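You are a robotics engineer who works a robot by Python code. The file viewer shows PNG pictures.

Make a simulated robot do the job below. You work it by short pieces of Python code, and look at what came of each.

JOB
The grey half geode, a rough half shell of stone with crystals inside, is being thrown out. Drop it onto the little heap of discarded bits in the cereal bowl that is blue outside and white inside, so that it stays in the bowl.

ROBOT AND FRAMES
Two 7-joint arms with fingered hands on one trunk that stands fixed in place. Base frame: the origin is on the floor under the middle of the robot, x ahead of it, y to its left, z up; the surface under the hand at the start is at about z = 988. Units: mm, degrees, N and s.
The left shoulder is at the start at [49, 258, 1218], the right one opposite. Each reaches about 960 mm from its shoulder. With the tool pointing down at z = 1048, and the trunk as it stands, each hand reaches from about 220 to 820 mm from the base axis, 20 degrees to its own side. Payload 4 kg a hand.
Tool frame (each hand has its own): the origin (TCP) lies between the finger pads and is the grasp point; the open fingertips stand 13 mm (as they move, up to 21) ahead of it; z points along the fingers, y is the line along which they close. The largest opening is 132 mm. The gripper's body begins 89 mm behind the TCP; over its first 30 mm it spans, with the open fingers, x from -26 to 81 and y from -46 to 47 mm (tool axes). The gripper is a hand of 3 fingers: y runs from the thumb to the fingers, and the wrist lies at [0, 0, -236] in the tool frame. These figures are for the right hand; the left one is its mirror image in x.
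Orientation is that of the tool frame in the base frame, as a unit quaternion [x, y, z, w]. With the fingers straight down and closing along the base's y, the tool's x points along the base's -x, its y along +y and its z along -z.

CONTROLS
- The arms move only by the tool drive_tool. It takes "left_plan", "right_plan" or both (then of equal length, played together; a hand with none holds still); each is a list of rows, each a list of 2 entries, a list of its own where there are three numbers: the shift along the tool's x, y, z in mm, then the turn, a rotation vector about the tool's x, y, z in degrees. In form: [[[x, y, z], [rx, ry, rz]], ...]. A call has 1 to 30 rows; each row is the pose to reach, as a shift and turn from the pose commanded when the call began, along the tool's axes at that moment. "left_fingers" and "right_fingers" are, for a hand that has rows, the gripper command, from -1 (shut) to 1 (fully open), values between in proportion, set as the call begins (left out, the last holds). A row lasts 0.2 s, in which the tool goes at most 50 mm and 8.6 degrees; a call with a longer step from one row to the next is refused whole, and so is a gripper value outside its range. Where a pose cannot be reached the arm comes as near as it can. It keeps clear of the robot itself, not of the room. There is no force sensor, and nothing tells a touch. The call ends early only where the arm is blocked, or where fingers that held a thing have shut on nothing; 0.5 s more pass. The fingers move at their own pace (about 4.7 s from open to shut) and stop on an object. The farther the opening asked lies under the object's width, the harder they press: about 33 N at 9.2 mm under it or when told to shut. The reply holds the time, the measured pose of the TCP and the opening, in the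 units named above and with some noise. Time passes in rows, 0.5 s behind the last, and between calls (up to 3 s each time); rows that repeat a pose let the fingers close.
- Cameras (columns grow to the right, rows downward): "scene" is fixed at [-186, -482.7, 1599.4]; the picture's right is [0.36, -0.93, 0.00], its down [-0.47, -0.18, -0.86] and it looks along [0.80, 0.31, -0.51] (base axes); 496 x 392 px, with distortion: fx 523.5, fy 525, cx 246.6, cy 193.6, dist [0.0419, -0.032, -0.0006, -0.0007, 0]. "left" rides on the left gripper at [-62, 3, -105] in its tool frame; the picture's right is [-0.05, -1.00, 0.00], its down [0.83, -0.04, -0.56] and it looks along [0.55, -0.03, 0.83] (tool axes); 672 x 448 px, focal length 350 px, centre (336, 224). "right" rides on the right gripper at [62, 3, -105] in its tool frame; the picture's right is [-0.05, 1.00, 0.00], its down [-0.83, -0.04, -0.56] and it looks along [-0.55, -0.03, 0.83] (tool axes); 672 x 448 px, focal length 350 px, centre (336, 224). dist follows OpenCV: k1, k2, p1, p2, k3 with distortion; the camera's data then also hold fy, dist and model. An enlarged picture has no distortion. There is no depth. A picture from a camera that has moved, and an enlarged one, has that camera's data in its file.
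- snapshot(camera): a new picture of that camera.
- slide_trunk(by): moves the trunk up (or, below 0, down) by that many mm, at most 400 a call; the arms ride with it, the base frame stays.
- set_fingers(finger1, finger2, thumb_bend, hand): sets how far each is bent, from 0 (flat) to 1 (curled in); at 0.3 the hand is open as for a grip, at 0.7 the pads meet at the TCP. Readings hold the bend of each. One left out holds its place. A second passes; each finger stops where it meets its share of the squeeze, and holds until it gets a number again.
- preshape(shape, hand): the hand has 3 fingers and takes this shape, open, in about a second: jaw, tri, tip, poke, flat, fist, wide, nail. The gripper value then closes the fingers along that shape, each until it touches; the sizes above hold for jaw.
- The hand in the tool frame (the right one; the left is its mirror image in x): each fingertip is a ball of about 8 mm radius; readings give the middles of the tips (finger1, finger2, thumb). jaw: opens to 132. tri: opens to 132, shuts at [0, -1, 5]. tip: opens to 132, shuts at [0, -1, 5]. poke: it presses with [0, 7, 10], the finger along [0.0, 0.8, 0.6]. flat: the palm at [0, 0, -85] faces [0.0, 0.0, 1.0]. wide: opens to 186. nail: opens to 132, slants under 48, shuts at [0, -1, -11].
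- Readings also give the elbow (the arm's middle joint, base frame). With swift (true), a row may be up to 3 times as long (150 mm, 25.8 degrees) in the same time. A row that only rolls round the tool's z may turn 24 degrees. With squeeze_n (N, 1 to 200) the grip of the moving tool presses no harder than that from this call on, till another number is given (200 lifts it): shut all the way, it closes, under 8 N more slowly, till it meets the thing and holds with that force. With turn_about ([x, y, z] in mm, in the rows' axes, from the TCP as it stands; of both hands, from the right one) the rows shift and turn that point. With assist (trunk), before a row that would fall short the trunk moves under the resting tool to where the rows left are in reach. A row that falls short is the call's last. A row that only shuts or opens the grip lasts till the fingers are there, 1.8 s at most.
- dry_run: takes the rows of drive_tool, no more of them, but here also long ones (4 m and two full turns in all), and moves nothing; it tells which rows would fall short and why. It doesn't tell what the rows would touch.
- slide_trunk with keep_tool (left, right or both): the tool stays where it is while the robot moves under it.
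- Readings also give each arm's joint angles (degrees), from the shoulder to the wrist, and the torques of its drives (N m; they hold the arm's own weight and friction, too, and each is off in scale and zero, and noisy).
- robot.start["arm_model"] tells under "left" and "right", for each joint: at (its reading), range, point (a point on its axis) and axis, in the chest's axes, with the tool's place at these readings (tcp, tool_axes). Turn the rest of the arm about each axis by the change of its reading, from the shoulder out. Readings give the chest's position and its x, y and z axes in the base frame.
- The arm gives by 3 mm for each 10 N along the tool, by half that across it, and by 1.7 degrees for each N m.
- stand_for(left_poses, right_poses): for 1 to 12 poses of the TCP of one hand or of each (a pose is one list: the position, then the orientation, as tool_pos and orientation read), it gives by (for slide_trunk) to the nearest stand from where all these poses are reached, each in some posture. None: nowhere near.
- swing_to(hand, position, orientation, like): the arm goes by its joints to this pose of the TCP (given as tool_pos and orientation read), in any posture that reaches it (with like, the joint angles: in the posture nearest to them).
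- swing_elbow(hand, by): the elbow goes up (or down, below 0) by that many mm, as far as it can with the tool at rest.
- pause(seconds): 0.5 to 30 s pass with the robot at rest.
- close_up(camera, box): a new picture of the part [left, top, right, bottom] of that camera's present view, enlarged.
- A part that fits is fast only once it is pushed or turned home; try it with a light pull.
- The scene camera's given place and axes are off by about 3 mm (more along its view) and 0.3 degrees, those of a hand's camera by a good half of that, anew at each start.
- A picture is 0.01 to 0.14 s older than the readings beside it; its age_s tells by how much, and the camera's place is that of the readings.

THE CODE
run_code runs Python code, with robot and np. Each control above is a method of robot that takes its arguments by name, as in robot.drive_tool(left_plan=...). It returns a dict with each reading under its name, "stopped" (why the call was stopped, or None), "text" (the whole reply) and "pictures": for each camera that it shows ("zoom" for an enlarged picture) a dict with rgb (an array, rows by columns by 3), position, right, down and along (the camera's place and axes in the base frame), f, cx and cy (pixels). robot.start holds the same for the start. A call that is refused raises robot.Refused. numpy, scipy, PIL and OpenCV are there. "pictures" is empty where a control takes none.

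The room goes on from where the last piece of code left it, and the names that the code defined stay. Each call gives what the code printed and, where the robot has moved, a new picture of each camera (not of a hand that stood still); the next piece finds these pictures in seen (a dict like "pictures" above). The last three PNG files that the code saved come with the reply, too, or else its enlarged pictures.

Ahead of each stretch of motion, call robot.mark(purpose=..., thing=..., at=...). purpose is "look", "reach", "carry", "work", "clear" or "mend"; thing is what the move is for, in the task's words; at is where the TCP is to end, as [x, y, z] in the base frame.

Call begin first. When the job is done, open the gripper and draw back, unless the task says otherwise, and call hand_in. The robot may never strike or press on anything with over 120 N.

Request:
begin()

```text
The code runs in /workdir/runs/start0.
clock: 0.0
left_tool_pos: [415.0, -23.3, 1291.0]
left_orientation: [0.0, 1.0, 0.0, 0.0]
left_width: 131.9
left_shape: jaw
left_bend: [0.3, 0.3, 0.3]
left_fingertips: [[-12.1, 73.5, 4.9], [12.5, 74.0, 5.1], [0.1, -75.3, 4.0]]
left_joint angles: [134.4, 16.6, -91.8, 81.0, -55.2, 103.8, -21.8]
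left_joint torques: [18.94, 2.68, 7.44, -5.19, 0.82, -0.06, 0.02]
left_elbow: [312.9, 325.2, 1424.1]
right_tool_pos: [362.6, -443.6, 1328.3]
right_orientation: [0.0, 1.0, 0.001, 0.001]
right_width: 131.9
right_shape: jaw
right_bend: [0.3, 0.3, 0.3]
right_fingertips: [[12.2, 74.2, 5.6], [-11.5, 73.7, 4.8], [-0.5, -75.1, 3.5]]
right_joint angles: [17.9, 119.1, 18.0, 93.0, -56.5, 115.0, 102.4]
right_joint torques: [5.94, 12.35, 9.0, -4.42, 0.62, 0.08, 0.0]
right_elbow: [47.6, -546.1, 1394.2]
trunk travel left (down, up): [-249.0, 212.0]
chest position: [12.9, -2.5, 1222.8]
chest axes: [[0.9929, 0.0006, -0.1192], [-0.0004, 1.0, 0.0018], [0.1192, -0.0017, 0.9929]]
at 0 s; pictures: scene, right, left
```

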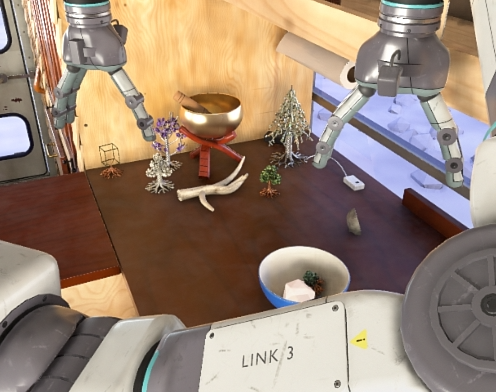

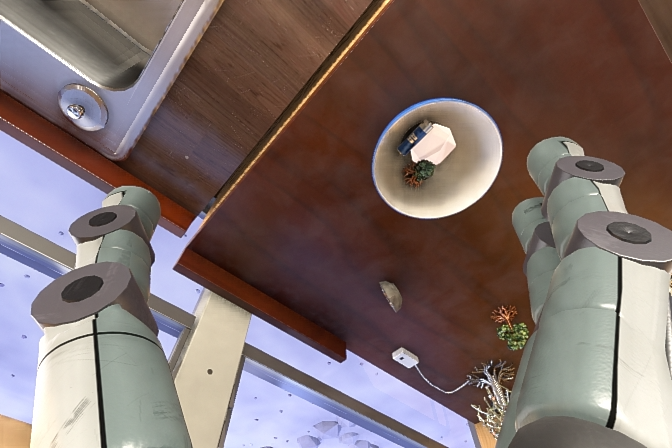

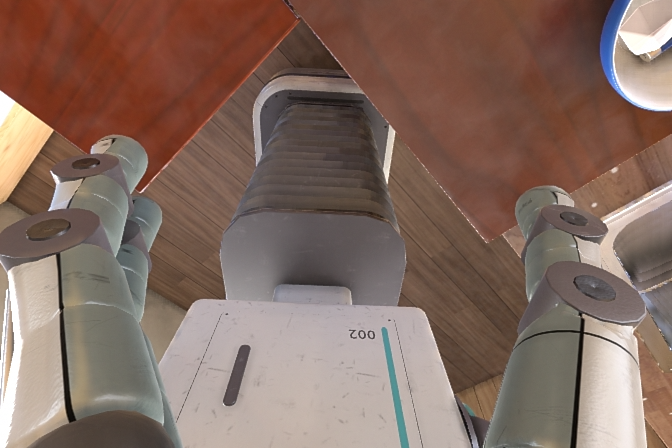

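```python
from PIL import Image
print(robot.start.keys())
for k,p in robot.start['pictures'].items():
    print(k,{a:b for a,b in p.items() if a!='rgb'})
z1=robot.close_up(camera='scene',box=[320,190,390,250])
z2=robot.close_up(camera='right',box=[350,265,440,325])
z3=robot.close_up(camera='right',box=[350,85,530,225])
for i,z in enumerate([z1,z2,z3]):
    p=z['pictures']['zoom']; print({a:b for a,b in p.items() if a!='rgb'}, p['rgb'].shape)
    Image.fromarray(p['rgb']).save(f'z{i}.png')
print(robot.start['arm_model'])
```

```text
dict_keys(['stopped', 'text', 'clock', 'left_tool_pos', 'left_orientation', 'left_width', 'left_shape', 'left_bend', 'left_fingertips', 'left_joint angles', 'left_joint torques', 'left_elbow', 'right_tool_pos', 'right_orientation', 'right_width', 'right_shape', 'right_bend', 'right_fingertips', 'right_joint angles', 'right_joint torques', 'right_elbow', 'trunk travel left (down, up)', 'chest position', 'chest axes', 'pictures', 'arm_model'])
scene {'position': array([-186. , -482.7, 1599.4]), 'right': array([ 0.3595, -0.9331,  0.    ]), 'down': array([-0.4739, -0.1826, -0.8615]), 'along': array([ 0.8039,  0.3097, -0.5078]), 'f': 523.5, 'cx': 246.6, 'cy': 193.6, 'fy': 525.0, 'dist': array([ 0.0419, -0.032 , -0.0006, -0.0007,  0.    ]), 'model': 'radial', 'age_s': 0.035}
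right {'position': array([ 302.3, -440.5, 1434.6]), 'right': array([0.0511, 0.9987, 0.0019]), 'down': array([ 0.8318, -0.0435,  0.5533]), 'along': array([ 0.5526, -0.0267, -0.833 ]), 'f': 350.4, 'cx': 336.0, 'cy': 224.0, 'age_s': 0.044}
left {'position': array([ 475.5,  -19.4, 1396. ]), 'right': array([ 0.0547, -0.9985,  0.001 ]), 'down': array([-0.8305, -0.045 ,  0.5552]), 'along': array([-0.5543, -0.0312, -0.8317]), 'f': 350.4, 'cx': 336.0, 'cy': 224.0, 'age_s': 0.041}
{'position': array([-186. , -482.7, 1599.4]), 'right': array([ 0.3595, -0.9331,  0.    ]), 'down': array([-0.4739, -0.1826, -0.8615]), 'along': array([ 0.8039,  0.3097, -0.5078]), 'f': 3397.3, 'cx': -454.4, 'cy': 23.1, 'age_s': 0.035} (388, 496, 3)
{'position': array([ 302.3, -440.5, 1434.6]), 'right': array([0.0511, 0.9987, 0.0019]), 'down': array([ 0.8318, -0.0435,  0.5533]), 'along': array([ 0.5526, -0.0267, -0.833 ]), 'f': 2616.3, 'cx': -104.5, 'cy': -306.1, 'age_s': 0.044} (448, 672, 3)
{'position': array([ 302.3, -440.5, 1434.6]), 'right': array([0.0511, 0.9987, 0.0019]), 'down': array([ 0.8318, -0.0435,  0.5533]), 'along': array([ 0.5526, -0.0267, -0.833 ]), 'f': 1121.3, 'cx': 3.2, 'cy': 444.8, 'age_s': 0.044} (448, 672, 3)
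{'left': {'at': [134.37, 16.62, -91.76, 81.01, -55.22, 103.78, -21.75], 'range': [[-66.0, 170.0], [-23.0, 147.0], [-147.0, 147.0], [2.0, 144.0], [-164.0, 164.0], [-115.0, 115.0], [-172.0, 172.0]], 'point': [[36.4, 186.8, 0.3], [36.4, 260.3, 0.1], [106.0, 289.6, 68.6], [275.5, 327.7, 233.9], [334.9, 234.0, 287.6], [358.2, -18.4, 352.0], [364.9, -18.5, 297.5]], 'axis': [[-0.0002, -1.0, 0.0017], [-0.7014, 0.0014, 0.7128], [-0.6831, -0.2871, -0.6715], [0.6948, 0.028, -0.7187], [-0.3292, 0.9008, -0.2831], [0.9215, 0.3719, 0.1117], [-0.1216, 0.0031, 0.9926]], 'slides': [False, False, False, False, False, False, False], 'tcp': [387.0, -19.1, 117.5], 'tool_axes': [[-0.9926, -0.0014, -0.1216], [-0.001, 1.0, -0.0033], [0.1216, -0.0031, -0.9926]]}, 'right': {'at': [17.9, 119.06, 17.99, 92.96, -56.55, 115.05, 102.42], 'range': [[-66.0, 170.0], [-23.0, 147.0], [-147.0, 147.0], [2.0, 144.0], [-164.0, 164.0], [-115.0, 115.0], [-172.0, 172.0]], 'point': [[36.3, -182.5, 0.9], [36.3, -256.0, 1.0], [21.0, -345.0, 48.2], [11.0, -547.9, 175.7], [106.1, -551.8, 254.0], [301.7, -438.6, 385.6], [308.3, -438.7, 331.0]], 'axis': [[-0.0002, -1.0, 0.0017], [-0.9507, -0.0003, -0.3101], [-0.1508, -0.8733, 0.4632], [-0.5514, 0.4633, 0.6938], [0.8272, 0.1957, 0.5267], [-0.2137, 0.9765, -0.0273], [0.1206, -0.0014, -0.9927]], 'slides': [False, False, False, False, False, False, False], 'tcp': [330.2, -438.9, 151.0], 'tool_axes': [[-0.9927, -0.0003, -0.1206], [-0.0001, 1.0, -0.0014], [0.1206, -0.0014, -0.9927]]}}
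at 0 s; pictures: z0.png, z1.png, z2.png
```

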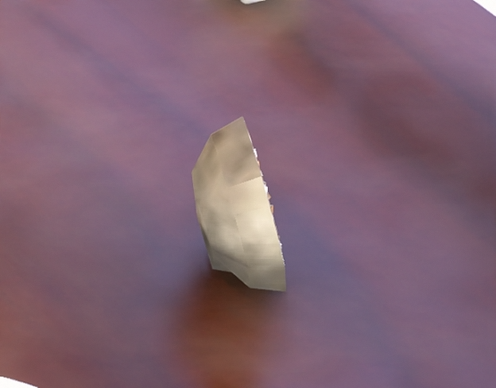

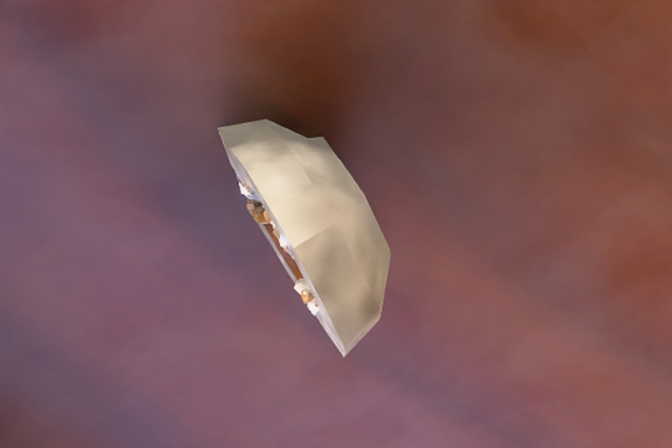

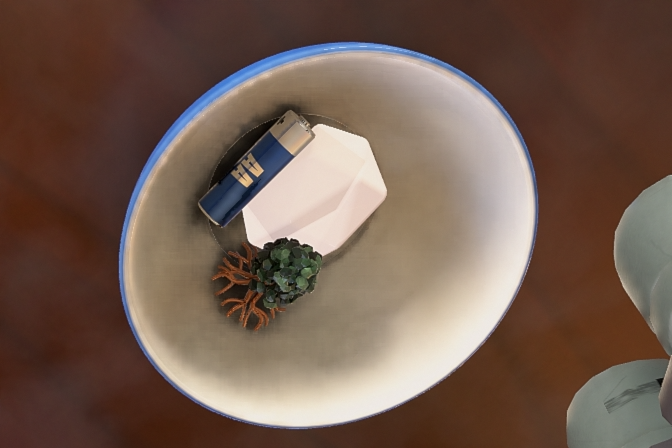

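```python
def ray(p,u,v):
    d=p['along']+p['right']*(u-p['cx'])/p['f']+p['down']*(v-p['cy'])/p.get('fy',p['f'])
    return p['position'],d/np.linalg.norm(d)
def onz(p,u,v,z):
    o,d=ray(p,u,v); return o+d*(z-o[2])/d[2]
def tri(*rs):
    A=np.zeros((3,3));b=np.zeros(3)
    for o,d in rs:
        M=np.eye(3)-np.outer(d,d);A+=M;b+=M@o
    x=np.linalg.solve(A,b)
    return x,[float(np.linalg.norm(np.cross(x-o,d))) for o,d in rs]
def proj(p,X):
    d=np.array(X)-p['position']; z=d@p['along']
    return np.array([p['cx']+p['f']*(d@p['right'])/z,p['cy']+p.get('fy',p['f'])*(d@p['down'])/z]).T
np.set_printoptions(precision=1,suppress=True)
S=z1['pictures']['zoom'];R=z2['pictures']['zoom'];B=z3['pictures']['zoom']
for n,a,b in [('top',(243,117),(344,357)),('near bottom',(286,291),(218,128)),('bot2',(249,287),(266,119)),('bot3',(212,268),(324,137)),('back',(192,172),(390,253)),('back2',(211,135),(380,317)),('edge',(262,177),(296,247))]:
    print(n,tri(ray(S,*a),ray(R,*b)))
za=robot.close_up(camera='scene',box=[80,70,380,250])
zb=robot.close_up(camera='scene',box=[245,230,365,320])
for i,z in enumerate([za,zb]):
    Image.fromarray(z['pictures']['zoom']['rgb']).resize((992,776)).save(f'z{i}.png')
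    print(z['pictures']['zoom']['rgb'].shape)
```

```text
top (array([ 783.4, -356.6, 1003.3]), [0.7307565401987265, 0.730756540198914])
near bottom (array([ 742.1, -383. ,  966.9]), [1.251654210290111, 1.2516542102900772])
bot2 (array([ 739.7, -371.4,  967.2]), [1.296096970012079, 1.2960969700119778])
bot3 (array([ 746.8, -357.6,  966.6]), [0.8952764601278163, 0.8952764601279043])
back (array([ 758.9, -345.6,  993.9]), [0.6646028403766907, 0.6646028403768347])
back2 (array([ 773.7, -348.2, 1000.1]), [0.6284407926291319, 0.6284407926291393])
edge (array([ 739.4, -370.5, 1009.8]), [0.6021178479537177, 0.6021178479536575])
(388, 496, 3)
(388, 496, 3)
at 0 s; pictures: z0.png, z1.png
```

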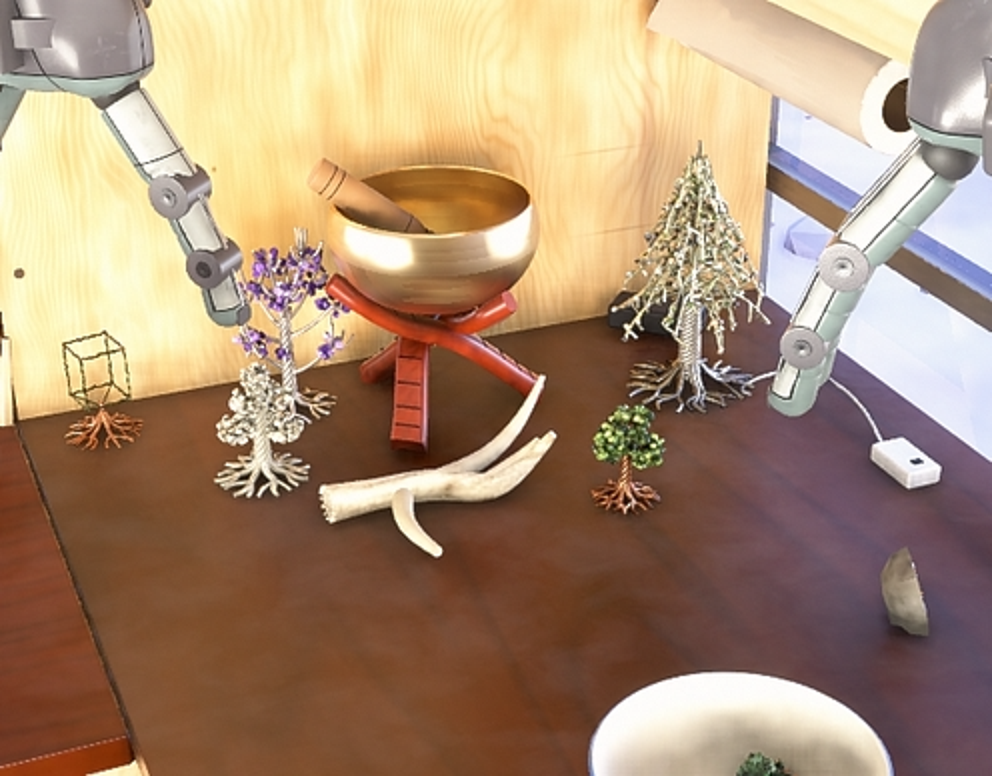

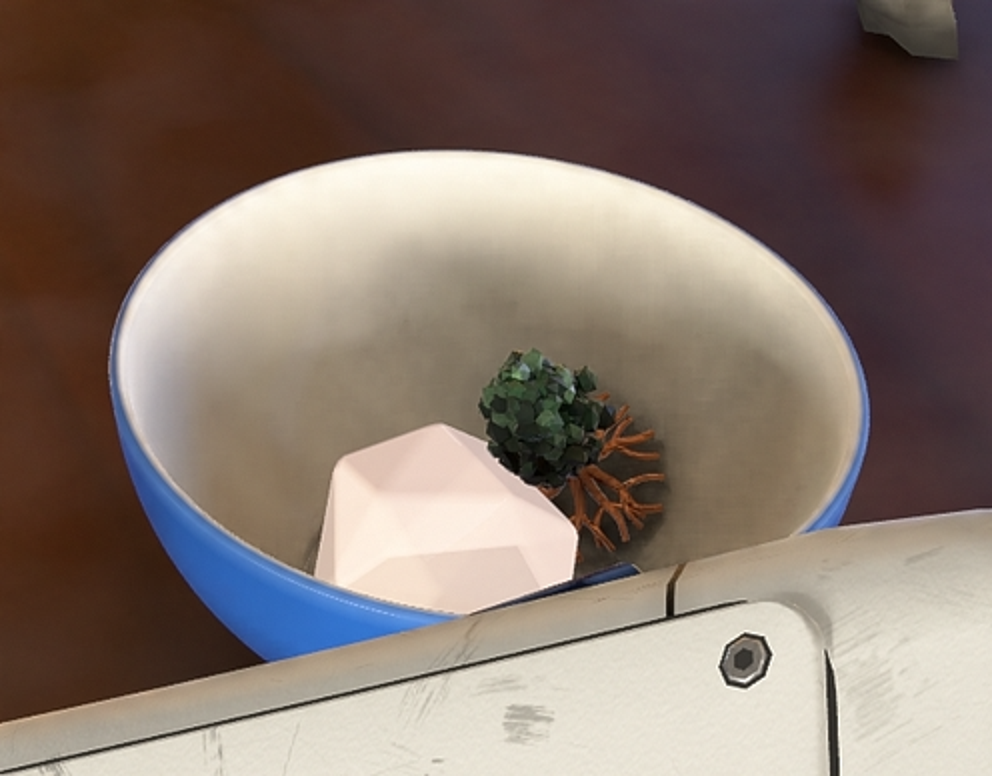

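```python
zl=robot.close_up(camera='left',box=[492,0,672,120]); L=zl['pictures']['zoom']
zc=robot.close_up(camera='left',box=[400,130,670,310]); Lc=zc['pictures']['zoom']
zd=robot.close_up(camera='right',box=[300,240,570,420]); Rd=zd['pictures']['zoom']
for i,p in enumerate([L,Lc,Rd]): Image.fromarray(p['rgb']).save(f'z{i}.png')
for b in [(218,128),(266,119),(324,137)]: print(onz(R,*b,988))
for b in [(286,291),(249,287),(212,268)]: print(onz(S,*b,988))
```

```text
[ 722.4 -386.7  988. ]
[ 720.1 -375.8  988. ]
[ 726.5 -362.2  988. ]
[ 711.2 -385.1  988. ]
[ 709.2 -373.8  988. ]
[ 715.4 -360.9  988. ]
at 0 s; pictures: z0.png, z1.png, z2.png
```

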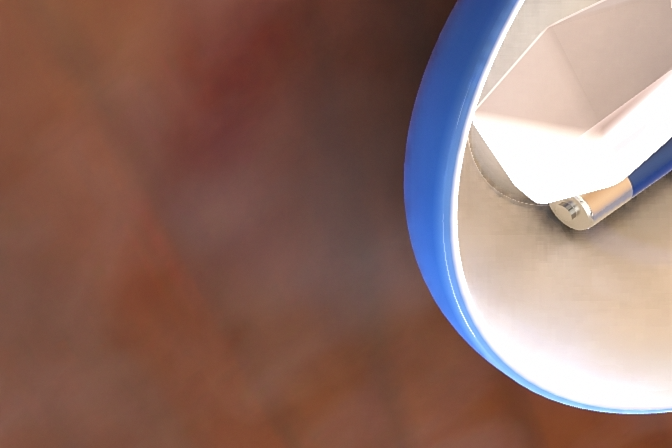

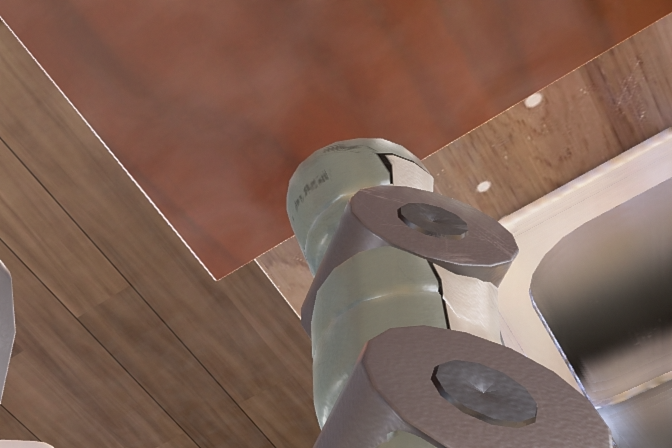

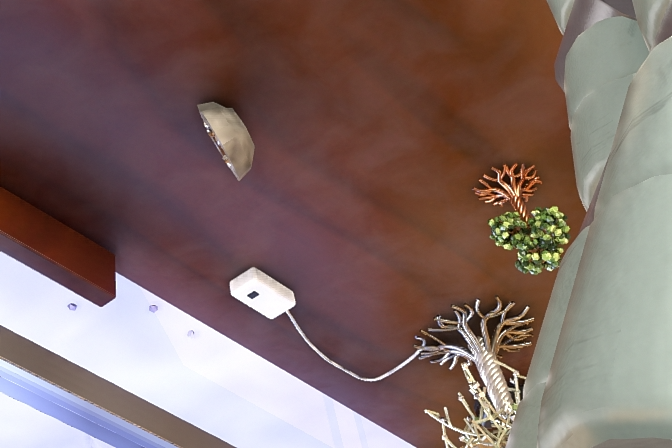

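```python
from scipy.optimize import least_squares
from scipy.spatial.transform import Rotation as Ro
SB=zb['pictures']['zoom']
ptsB=[(340,50),(250,81),(180,145),(137,210),(124,270),(142,340),(200,403),(290,428),(400,404),(480,343),(527,260),(536,190),(505,115),(430,62)]
ptsS=[(u/2,v/2) for u,v in [(116,360),(160,251),(300,170),(450,151),(600,169),(750,230),(840,320),(866,410),(835,495),(400,612),(250,552),(160,470)]]
ptsL=[(518,0),(480,80),(456,170),(455,260),(486,340),(560,394),(650,411)]
def res(x,sets):
    r=[]
    for p,pts in sets:
        for u,v in pts:
            X=onz(p,u,v,x[2]); r.append(np.hypot(*(X[:2]-x[:2]))-x[3])
    return r
for sets in ([(B,ptsB),(SB,ptsS),(L,ptsL)],[(B,ptsB),(L,ptsL)],[(B,ptsB),(SB,ptsS)]):
    s=least_squares(res,[480,-320,1050,80],args=(sets,)); print(s.x,np.abs(s.fun).max())
print('battery tip',tri(ray(L,566,213),ray(B,304,120)))
R0=robot.start['pictures']['right']
for z in (970,980,988,996):
    a=onz(Lc,217,280,z);b=onz(Lc,671,4,z); d=(b-a)/np.linalg.norm(b-a)
    print(z,a,b,[np.cross(d,onz(R0,u,v,z)-a)[2].round(1) for u,v in [(392,0),(300,107),(218,203)]])
print('box',onz(Rd,262,290,1000),'tree',onz(Rd,510,190,988),'rail',onz(Rd,115,255,988))
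```

```text
[ 474.2 -330.1 1056.4   73. ] 4.6464520363199995
[ 474.8 -330.7 1060.1   73.4] 3.4620462158634524
[ 481.5 -327.5 1048.2   74.6] 1.5844168638618612
battery tip (array([ 438.7, -331.6, 1011.6]), [2.277297611786592, 2.2772976117866315])
970 [ 170.3 -266.1  970. ] [ 352.  -442.3  970. ] [np.float64(19.7), np.float64(14.7), np.float64(9.1)]
980 [ 177.5 -260.3  980. ] [ 354.9 -432.3  980. ] [np.float64(9.5), np.float64(4.5), np.float64(-1.0)]
988 [ 183.2 -255.7  988. ] [ 357.3 -424.4  988. ] [np.float64(1.2), np.float64(-3.6), np.float64(-9.0)]
996 [ 189. -251.  996.] [ 359.6 -416.5  996. ] [np.float64(-7.0), np.float64(-11.8), np.float64(-17.0)]
box [ 913.9 -332.9 1000. ] tree [ 820.6 -152.   988. ] rail [ 879.8 -449.   988. ]
at 0 s; pictures: none, as the robot has not moved
```

```python
from scipy.spatial.transform import Slerp
from scipy.interpolate import CubicSpline
cmd={'p':np.array(robot.start['right_tool_pos'],float),'R':Ro.from_quat(robot.start['right_orientation'])}
DOWN=Ro.from_quat([0,1,0,0])
def ori(yaw,fwd=0,roll=0):
    return Ro.from_euler('z',yaw,degrees=True)*Ro.from_euler('x',-roll,degrees=True)*Ro.from_euler('y',-fwd,degrees=True)*DOWN
def bez(P,t):
    P=[np.array(p,float) for p in P]
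    while len(P)>1: P=[a*(1-t)+b*t for a,b in zip(P[:-1],P[1:])]
    return P[0]
def plan(ctrl,Rg,n,rot=(0,1)):
    P=[cmd['p']]+list(ctrl)
    ts=np.linspace(0,1,400); C=np.array([bez(P,t) for t in ts])
    s=np.r_[0,np.cumsum(np.linalg.norm(np.diff(C,axis=0),axis=1))]
    sl=Slerp([0,1],Ro.concatenate([cmd['R'],Rg])); rows=[];W=[]
    for i in range(1,n+1):
        u=i/n; e=u*u*(3-2*u)
        p=np.array([np.interp(e*s[-1],s,C[:,k]) for k in range(3)])
        r=sl(float(np.clip((e-rot[0])/(rot[1]-rot[0]),0,1)))
        rows.append([cmd['R'].inv().apply(p-cmd['p']).tolist(),(cmd['R'].inv()*r).as_rotvec(degrees=True).tolist()]);W.append(p)
    return rows,np.array(W)
def go(ctrl,Rg,n,rot=(0,1),**kw):
    rows,W=plan(ctrl,Rg,n,rot)
    r=robot.drive_tool(right_plan=rows,**kw)
    cmd['p']=np.array(ctrl[-1],float);cmd['R']=Rg
    for k in r:
        if k.startswith('right') or k in('stopped','clock'): print(k,r[k])
    return r
Rg=ori(20,12,8); print(np.array2string(Rg.as_matrix(),precision=3))
G=np.array([734,-365,1014.]); pre=G-Rg.apply([0,0,85]); print(pre)
rows,W=plan([[620,-385,1290],pre],Rg,16); print(W)
print(robot.dry_run(right_plan=rows+[[cmd['R'].inv().apply(G-cmd['p']).tolist(),rows[-1][1]]])['text'])
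```

```text
[[-0.909 -0.339  0.242]
 [-0.362  0.931 -0.057]
 [-0.206 -0.139 -0.969]]
[ 713.4 -360.2 1096.3]
[[ 367.4 -442.5 1327.6]
 [ 381.1 -439.4 1325.3]
 [ 402.2 -434.6 1321.3]
 [ 429.5 -428.3 1315. ]
 [ 461.3 -421.  1306.1]
 [ 496.1 -412.9 1293.8]
 [ 532.2 -404.5 1277.9]
 [ 568.  -396.1 1258.2]
 [ 601.7 -388.  1235. ]
 [ 631.9 -380.7 1209.2]
 [ 657.6 -374.4 1182.2]
 [ 678.2 -369.3 1155.9]
 [ 693.9 -365.3 1132.3]
 [ 704.8 -362.5 1113.3]
 [ 711.2 -360.8 1100.8]
 [ 713.4 -360.2 1096.3]]
every row is in reach
right fingertips at the last pose, as now bent (base frame): [[697.0, -300.0, 998.0], [718.0, -291.0, 1003.0], [758.0, -434.0, 1022.0]]
at 0 s; pictures: scene
```

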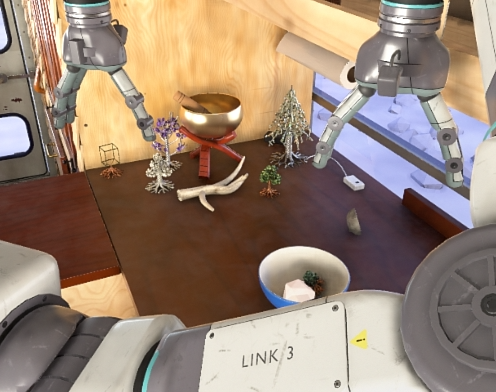

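```python
Rg=ori(20,10,4); pre=G-Rg.apply([0,0,80])
rows,W=plan([[620,-385,1290],pre],Rg,15)
t=robot.dry_run(right_plan=rows+[[cmd['R'].inv().apply(G-cmd['p']).tolist(),rows[-1][1]]])['text']; print(t)
if 'every row is in reach' in t:
    robot.mark(purpose='reach',thing='grey half geode',at=pre.tolist())
    r=go([[620,-385,1290],pre],Rg,15,right_fingers=-0.1)
```

```text
every row is in reach
right fingertips at the last pose, as now bent (base frame): [[696.0, -299.0, 1003.0], [718.0, -290.0, 1007.0], [758.0, -434.0, 1017.0]]
stopped stopped in row 5 (right hand): the arm was blocked; the commanded pose is now the measured one
clock 1.4
right_tool_pos [409.5, -433.6, 1320.7]
right_orientation [-0.021, 1.0, -0.003, 0.007]
right_width 70.1
right_shape jaw
right_bend [0.51, 0.51, 0.46]
right_fingertips [[11.2, 39.5, 5.2], [-11.8, 39.4, 4.8], [0.2, -45.0, 5.1]]
right_joint angles [11.0, 128.3, 14.5, 88.8, -50.9, 105.5, 95.8]
right_joint torques [4.82, 13.16, 9.72, -5.61, 0.79, -0.24, 0.05]
right_elbow [62.5, -517.8, 1435.3]
right joints allow a turn about the tool's z of [90.0, -270.0]
at 1 s; pictures: scene, right
```

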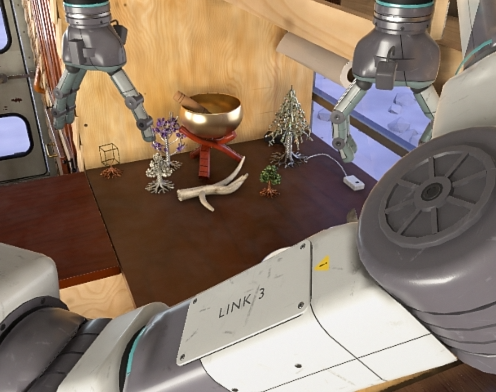

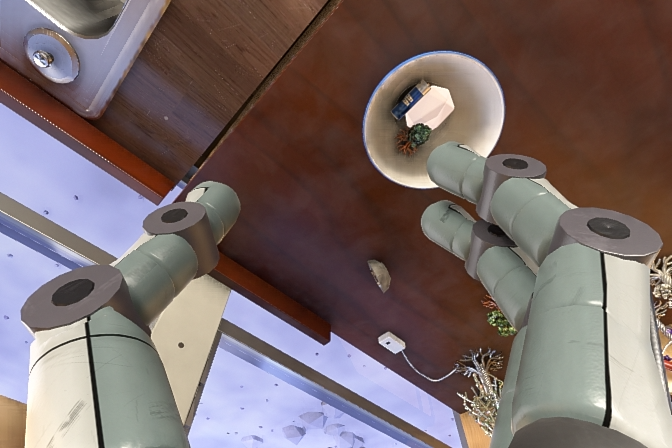

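```python
print(r['text'])
AM=robot.start['arm_model']['right']
def fk(q,rd):
    pts=[np.array(p,float) for p in AM['point']]+[np.array(AM['tcp'],float)]
    ax=[np.array(a,float) for a in AM['axis']]
    T=np.array(AM['tool_axes'],float)
    for i in range(7):
        Rr=Ro.from_rotvec(ax[i]/np.linalg.norm(ax[i])*np.radians(q[i]-AM['at'][i]))
        for j in range(i+1,8): pts[j]=pts[i]+Rr.apply(pts[j]-pts[i])
        for j in range(i+1,7): ax[j]=Rr.apply(ax[j])
        T=Rr.apply(T)
    C=np.array(rd['chest axes']); c=np.array(rd['chest position'])
    return np.array(pts)@C+c, np.array(ax)@C, T@C
print(fk(robot.start['right_joint angles'],robot.start)[0])
print(fk(r['right_joint angles'],r)[0])
Image.fromarray(robot.start['pictures']['scene']['rgb']).resize((1488,1176),Image.LANCZOS).save('z0.png')
a=robot.close_up(camera='scene',box=[216,0,496,200])['pictures']['zoom']; Image.fromarray(a['rgb']).resize((992,776),Image.LANCZOS).save('z1.png')
Image.fromarray(seen['right']['rgb']).resize((1344,896),Image.LANCZOS).save('z2.png')
```

```text
clock: 1.4
left_tool_pos: [412.4, -23.8, 1290.3]
left_orientation: [0.0, 1.0, 0.001, 0.0]
left_width: 131.9
left_shape: jaw
left_bend: [0.3, 0.3, 0.3]
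left_fingertips: [[-12.1, 73.5, 4.9], [12.5, 74.0, 5.1], [0.1, -75.3, 4.0]]
left_joint angles: [134.2, 16.6, -91.9, 80.9, -55.3, 103.8, -21.9]
left_joint torques: [18.44, 2.56, 7.3, -5.35, 0.73, -0.13, 0.02]
left_elbow: [313.3, 320.3, 1422.0]
right_tool_pos: [409.5, -433.6, 1320.7]
right_orientation: [-0.021, 1.0, -0.003, 0.007]
right_width: 70.1
right_shape: jaw
right_bend: [0.51, 0.51, 0.46]
right_fingertips: [[11.2, 39.5, 5.2], [-11.8, 39.4, 4.8], [0.2, -45.0, 5.1]]
right_joint angles: [11.0, 128.3, 14.5, 88.8, -50.9, 105.5, 95.8]
right_joint torques: [4.82, 13.16, 9.72, -5.61, 0.79, -0.24, 0.05]
right_elbow: [62.5, -517.8, 1435.3]
right joints allow a turn about the tool's z of: [90.0, -270.0]
trunk travel left (down, up): [-249.0, 212.0]
chest position: [9.9, -2.3, 1222.2]
chest axes: [[0.9932, -0.0001, -0.1168], [0.0004, 1.0, 0.0023], [0.1168, -0.0024, 0.9932]]
stopped in row 5 (right hand): the arm was blocked; the commanded pose is now the measured one
[[  49.1 -185.  1219. ]
 [  49.2 -258.5 1219. ]
 [  39.6 -347.5 1267.6]
 [  44.9 -550.6 1395.2]
 [ 148.7 -554.4 1461.5]
 [ 358.5 -441.1 1569. ]
 [ 358.6 -441.1 1514. ]
 [ 359.  -441.  1332.7]]
[[  46.  -184.8 1218.4]
 [  46.  -258.3 1218.4]
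 [  41.1 -338.3 1281.3]
 [  59.5 -520.2 1436.6]
 [ 170.4 -528.5 1489.8]
 [ 401.4 -429.  1561.2]
 [ 402.4 -429.4 1506.2]
 [ 405.9 -430.5 1324.9]]
at 2 s; pictures: z0.png, z1.png, z2.png
```

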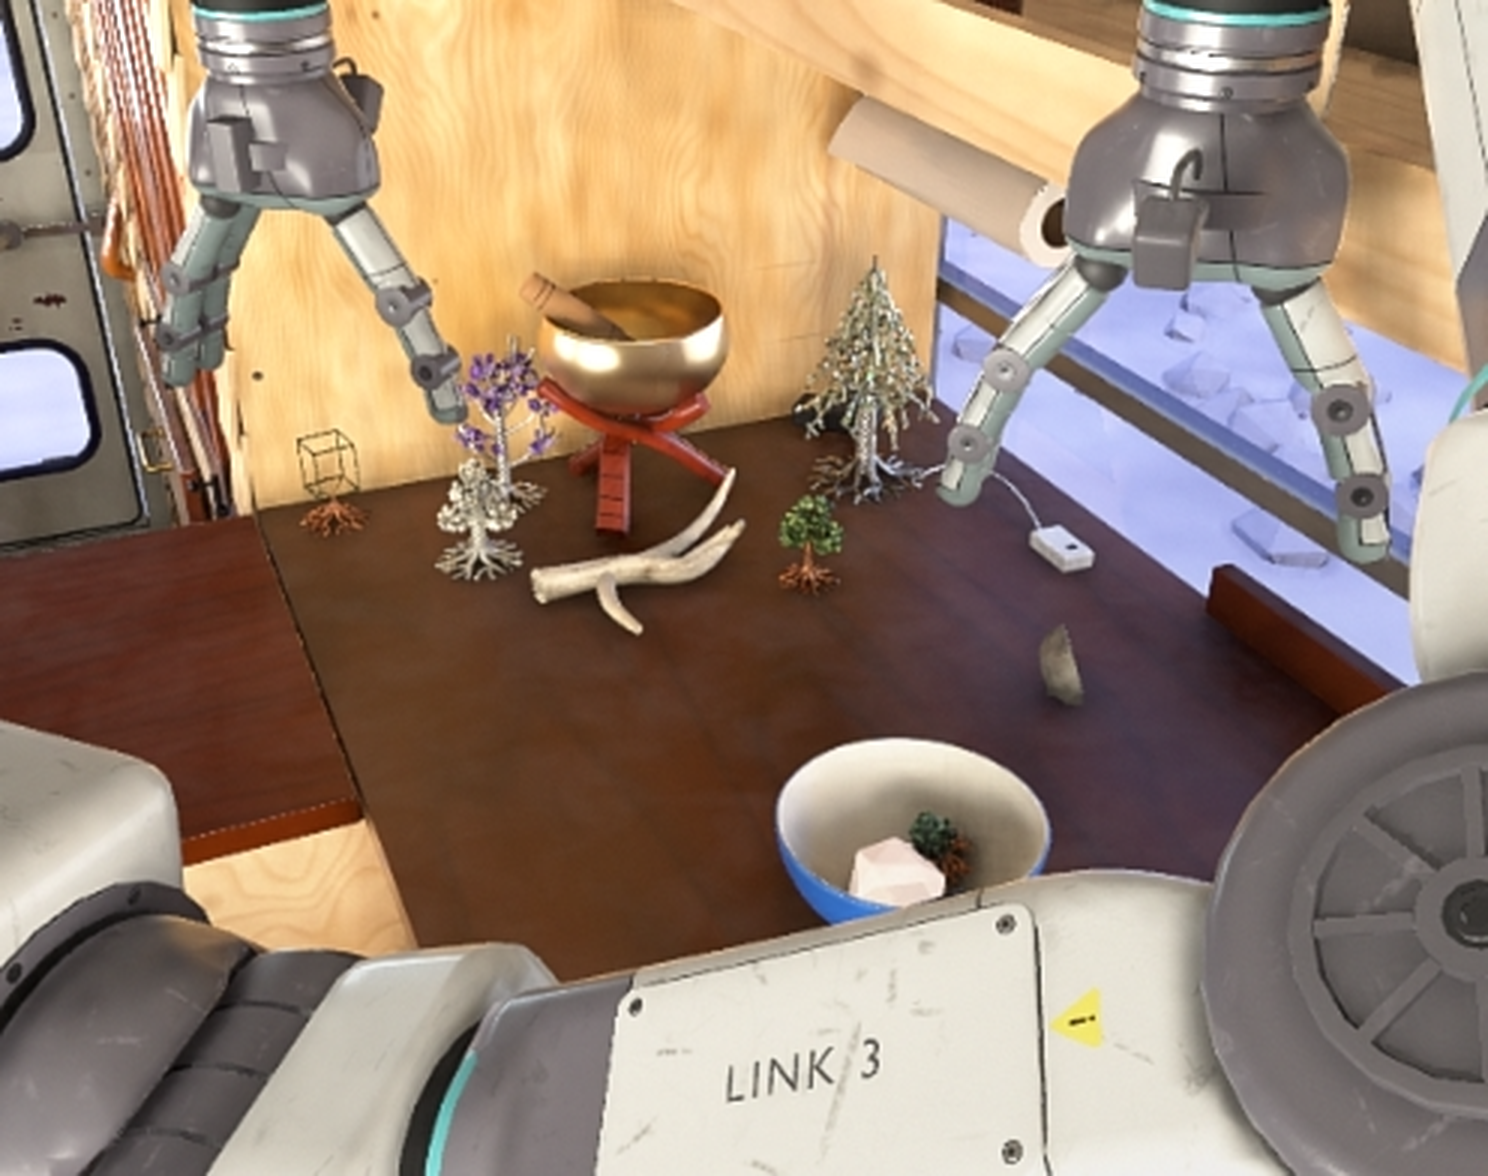

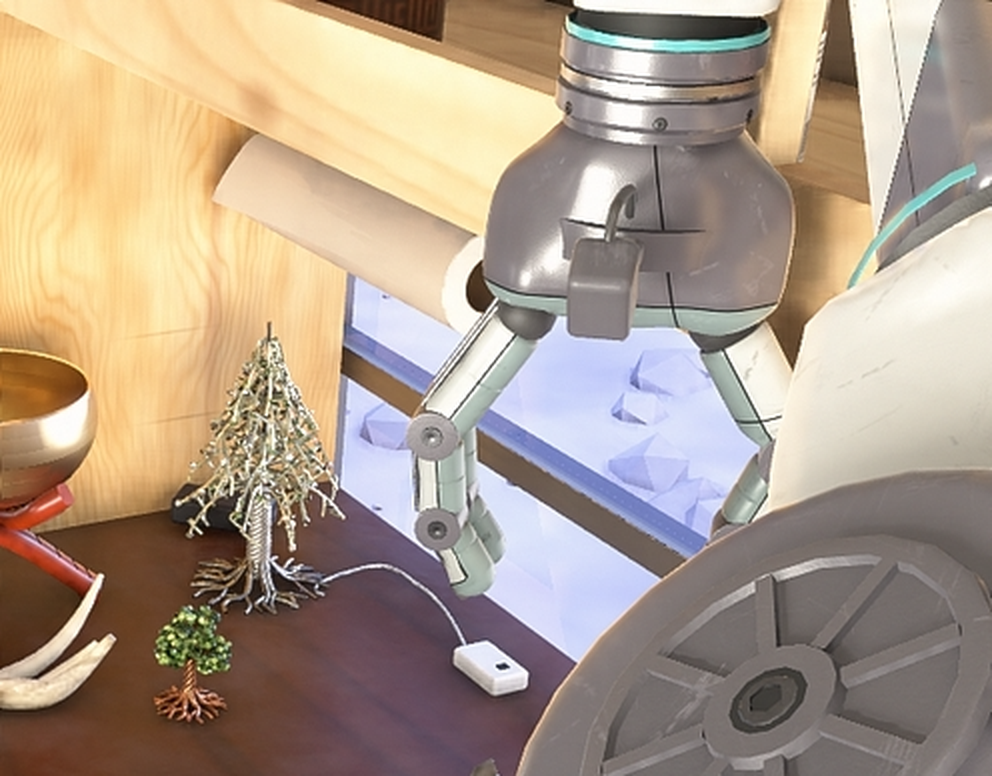

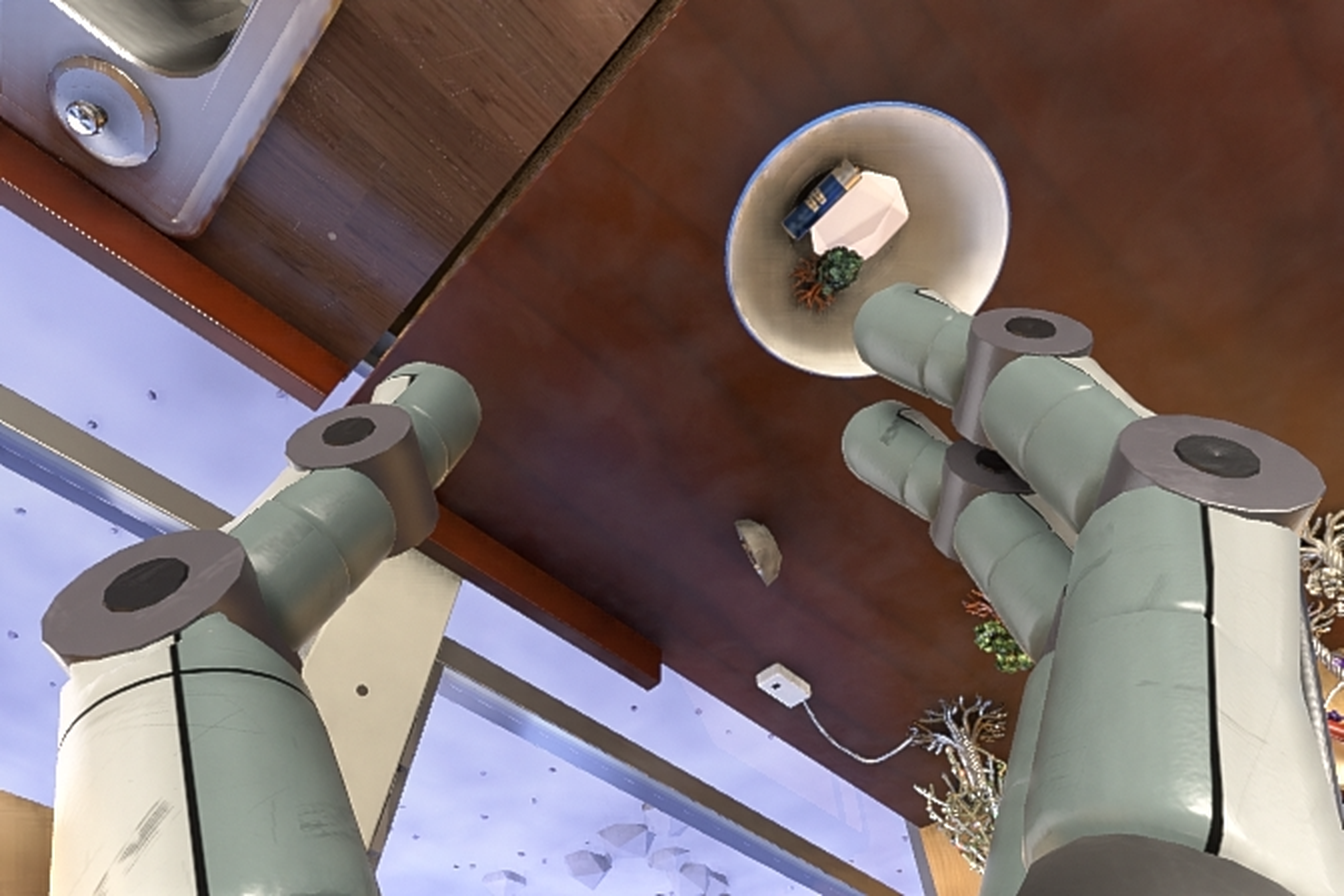

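```python
import cv2
S0=robot.start['pictures']['scene']
def sray(u,v):
    K=np.array([[S0['f'],0,S0['cx']],[0,S0['fy'],S0['cy']],[0,0,1]])
    x,y=cv2.undistortPoints(np.array([[[u,v]]],float),K,S0['dist'])[0,0]
    d=S0['along']+x*S0['right']+y*S0['down']; return S0['position'],d/np.linalg.norm(d)
def sonz(u,v,z):
    o,d=sray(u,v); return o+d*(z-o[2])/d[2]
p1,p2=sonz(87,171,988),sonz(312,133,988); es=(p2-p1)/np.linalg.norm(p2-p1); et=np.cross([0,0,1],es)
print('partition',p1,p2,es*100,'S wall',p2@es,'T',p1@et)
for u,v in [(224,0),(288,32),(350,60),(450,105),(485,121)]:
    o,d=sray(u,v); lam=(p1-o)@et/(d@et); X=o+lam*d
    print('slope',round(d[2]/(d@es),3),'S cam',round(o@es),'at partition S,z',round(X@es),round(X[2]))
cmd['p']=np.array(r['right_tool_pos'],float);cmd['R']=Ro.from_quat(r['right_orientation'])
Rg=ori(20,33,0); mid=np.array([570,-410,1105.])
ctrl=[[400,-425,1220],[450,-430,1125],mid]
rows,W=plan(ctrl,Rg,14)
for row,w in zip(rows,W):
    Rr=cmd['R']*Ro.from_rotvec(row[1],degrees=True); wr=w+Rr.apply([0,0,-236]); cam=w+Rr.apply([81,0,-89])
    print(w,'wrist',wr,'S',round(wr@es),'cam',cam)
d=robot.dry_run(right_plan=rows); print(d.keys(),d['text'])
```

```text
partition [742.4 297.3 988. ] [1166.2 -162.   988. ] [ 67.8 -73.5   0. ] S wall 909.8627388716425 T 747.1927064264947
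slope -0.554 S cam 229 at partition S,z 653 1364
slope -0.544 S cam 229 at partition S,z 821 1277
slope -0.528 S cam 229 at partition S,z 1011 1186
slope -0.513 S cam 229 at partition S,z 1391 1003
slope -0.51 S cam 229 at partition S,z 1552 924
[ 409.1 -433.2 1316.4] wrist [ 403.9 -432.3 1552.3] S 592 cam [ 326.3 -436.6 1403.5]
[ 408.5 -432.3 1304.1] wrist [ 397.9 -432.6 1539.9] S 588 cam [ 323.7 -437.1 1389.4]
[ 408.6 -431.1 1285.4] wrist [ 390.  -433.3 1520.6] S 583 cam [ 321.1 -438.1 1367.6]
[ 411.  -429.8 1261.4] wrist [ 382.  -434.8 1495.6] S 579 cam [ 320.1 -439.7 1339.7]
[ 417.1 -428.5 1234.1] wrist [ 376.3 -437.  1466.4] S 576 cam [ 322.6 -441.9 1307.5]
[ 428.  -427.3 1205.6] wrist [ 374.5 -440.  1435.1] S 577 cam [ 330.  -444.4 1273.3]
[ 444.3 -425.8 1178.1] wrist [ 377.9 -443.2 1403.9] S 582 cam [ 343.1 -447.  1239.8]
[ 465.3 -423.9 1154.2] wrist [ 386.4 -446.3 1375.5] S 590 cam [ 361.5 -449.  1209.5]
[ 489.3 -421.3 1135.3] wrist [ 398.8 -449.  1351.5] S 600 cam [ 383.3 -450.3 1184.4]
[ 513.7 -418.4 1121.9] wrist [ 413.  -451.  1332.8] S 612 cam [ 406.2 -450.9 1165.1]
[ 535.9 -415.3 1113.2] wrist [ 426.9 -452.4 1319.2] S 622 cam [ 427.5 -450.8 1151.4]
[ 553.9 -412.6 1108.2] wrist [ 438.5 -453.3 1310. ] S 631 cam [ 444.8 -450.4 1142.3]
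[ 565.7 -410.7 1105.7] wrist [ 446.4 -453.8 1304.7] S 636 cam [ 456.4 -450.  1137.2]
[ 570. -410. 1105.] wrist [ 449.2 -454.  1302.9] S 638 cam [ 460.6 -449.8 1135.5]
dict_keys(['stopped', 'text', 'every row is in reach', 'right fingertips at the last pose, as now bent (base frame)', 'pictures']) every row is in reach
right fingertips at the last pose, as now bent (base frame): [[551.0, -374.0, 1096.0], [569.0, -367.0, 1109.0], [587.0, -445.0, 1103.0]]
at 2 s; pictures: scene, right
```

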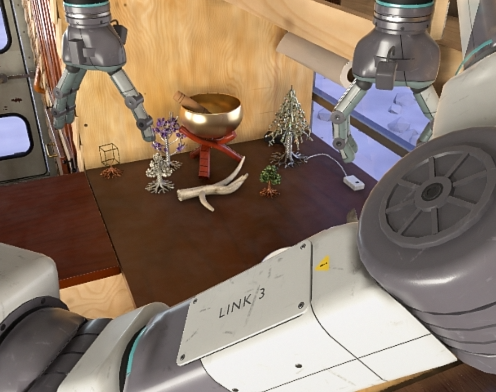

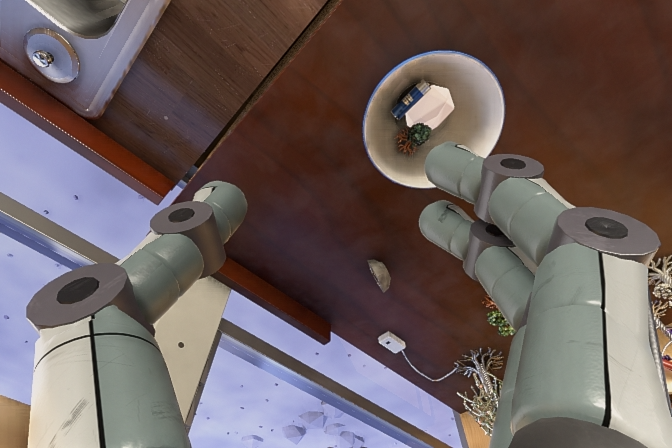

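```python
es=np.array([0.70,-0.714,0])
Rg=ori(20,37,0); mid=np.array([555,-400,1100.])
ctrl=[[395,-415,1210],[440,-415,1112],mid]
rows,W=plan(ctrl,Rg,15,(0,0.85))
ok=True
for row,w in zip(rows,W):
    Rr=cmd['R']*Ro.from_rotvec(row[1],degrees=True); wr=w+Rr.apply([0,0,-236])
    print(w,'wrist',wr,'S',round(wr@es))
    if wr[2]>1310 and wr@es>594: ok=False
t=robot.dry_run(right_plan=rows)['text']; print(t,ok)
if ok and 'every row is in reach' in t:
    robot.mark(purpose='reach',thing='grey half geode',at=mid.tolist())
    r=go(ctrl,Rg,15,(0,0.85))
    print(fk(r['right_joint angles'],r)[0], r['chest position'])
```

```text
[ 409.  -433.  1316.9] wrist [ 403.5 -432.1 1552.9] S 591
[ 407.9 -431.3 1306.3] wrist [ 396.2 -431.8 1542. ] S 586
[ 407.  -428.8 1289.8] wrist [ 385.8 -431.6 1524.9] S 578
[ 407.2 -425.9 1268.5] wrist [ 373.8 -432.  1502.1] S 570
[ 409.6 -422.9 1243.6] wrist [ 362.3 -433.1 1474.5] S 563
[ 415.4 -419.9 1216.4] wrist [ 352.9 -435.1 1443.5] S 558
[ 425.5 -417.1 1188.8] wrist [ 347.6 -438.1 1410.6] S 556
[ 440.5 -414.3 1162.9] wrist [ 347.5 -441.6 1378.1] S 559
[ 459.8 -411.6 1140.8] wrist [ 352.7 -445.6 1348.3] S 565
[ 481.9 -408.9 1123.9] wrist [ 362.2 -449.4 1323.2] S 574
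[ 504.2 -406.3 1112.4] wrist [ 373.8 -453.  1303.6] S 585
[ 524.4 -403.9 1105.6] wrist [ 391.  -452.4 1294.1] S 597
[ 540.6 -401.8 1102. ] wrist [ 407.2 -450.4 1290.5] S 607
[ 551.2 -400.5 1100.4] wrist [ 417.8 -449.1 1288.9] S 613
[ 555. -400. 1100.] wrist [ 421.5 -448.6 1288.5] S 615
every row is in reach
right fingertips at the last pose, as now bent (base frame): [[536.0, -364.0, 1090.0], [554.0, -357.0, 1105.0], [573.0, -435.0, 1098.0]] True
stopped None
clock 5.7
right_tool_pos [555.3, -397.0, 1102.0]
right_orientation [-0.167, 0.934, 0.055, 0.312]
right_width 59.4
right_shape jaw
right_bend [0.52, 0.52, 0.52]
right_fingertips [[12.0, 37.2, 5.2], [-12.5, 36.3, 4.9], [0.4, -39.1, 3.4]]
right_joint angles [50.4, 89.0, -32.2, 108.6, -86.7, 64.1, 89.2]
right_joint torques [8.9, 10.35, 11.59, -0.02, 0.71, -0.56, -0.05]
right_elbow [78.5, -597.7, 1221.4]
right joints allow a turn about the tool's z of [80.0, -260.0]
[[  48.7 -186.  1219.4]
 [  48.8 -259.5 1219.4]
 [  50.1 -361.4 1218.1]
 [  83.8 -598.8 1221.3]
 [ 204.2 -589.6 1246.1]
 [ 416.6 -445.2 1295.3]
 [ 447.7 -433.9 1251.4]
 [ 550.4 -396.5 1106.7]] [12.6, -3.5, 1223.2]
at 6 s; pictures: scene, right
```

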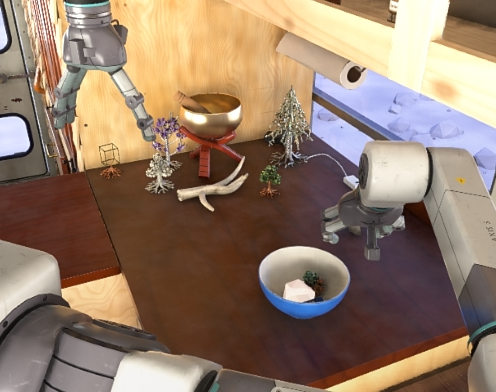

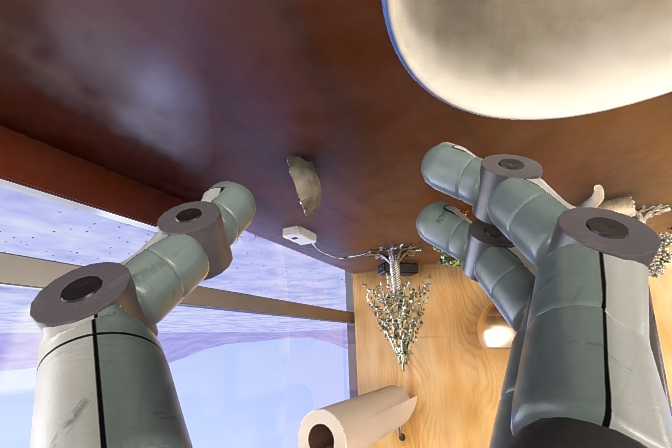

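```python
R1=seen['right']
print('roll end',tri(ray(R1,321,438),sray(354,74)))
R2=robot.close_up(camera='right',box=[245,145,365,225])['pictures']['zoom']
SB2=robot.close_up(camera='scene',box=[250,238,360,324])['pictures']['zoom']
Image.fromarray(R2['rgb']).resize((1344,896),Image.LANCZOS).save('z0.png')
Image.fromarray(R['rgb']).resize((1344,896),Image.LANCZOS).save('z1.png')
Image.fromarray(SB2['rgb']).resize((992,776),Image.LANCZOS).save('z2.png')
print({a:b for a,b in R2.items() if a!='rgb'})
```

```text
roll end (array([ 912.2, -305.3, 1251.6]), [1.360088558066092, 1.3600885580660944])
{'position': array([ 447.3, -433.6, 1149.9]), 'right': array([-0.3,  1. ,  0. ]), 'down': array([0.3, 0.1, 0.9]), 'along': array([ 0.9,  0.3, -0.3]), 'f': 1962.2, 'cx': 509.6, 'cy': 442.4, 'age_s': 0.031}
at 6 s; pictures: z0.png, z1.png, z2.png
```

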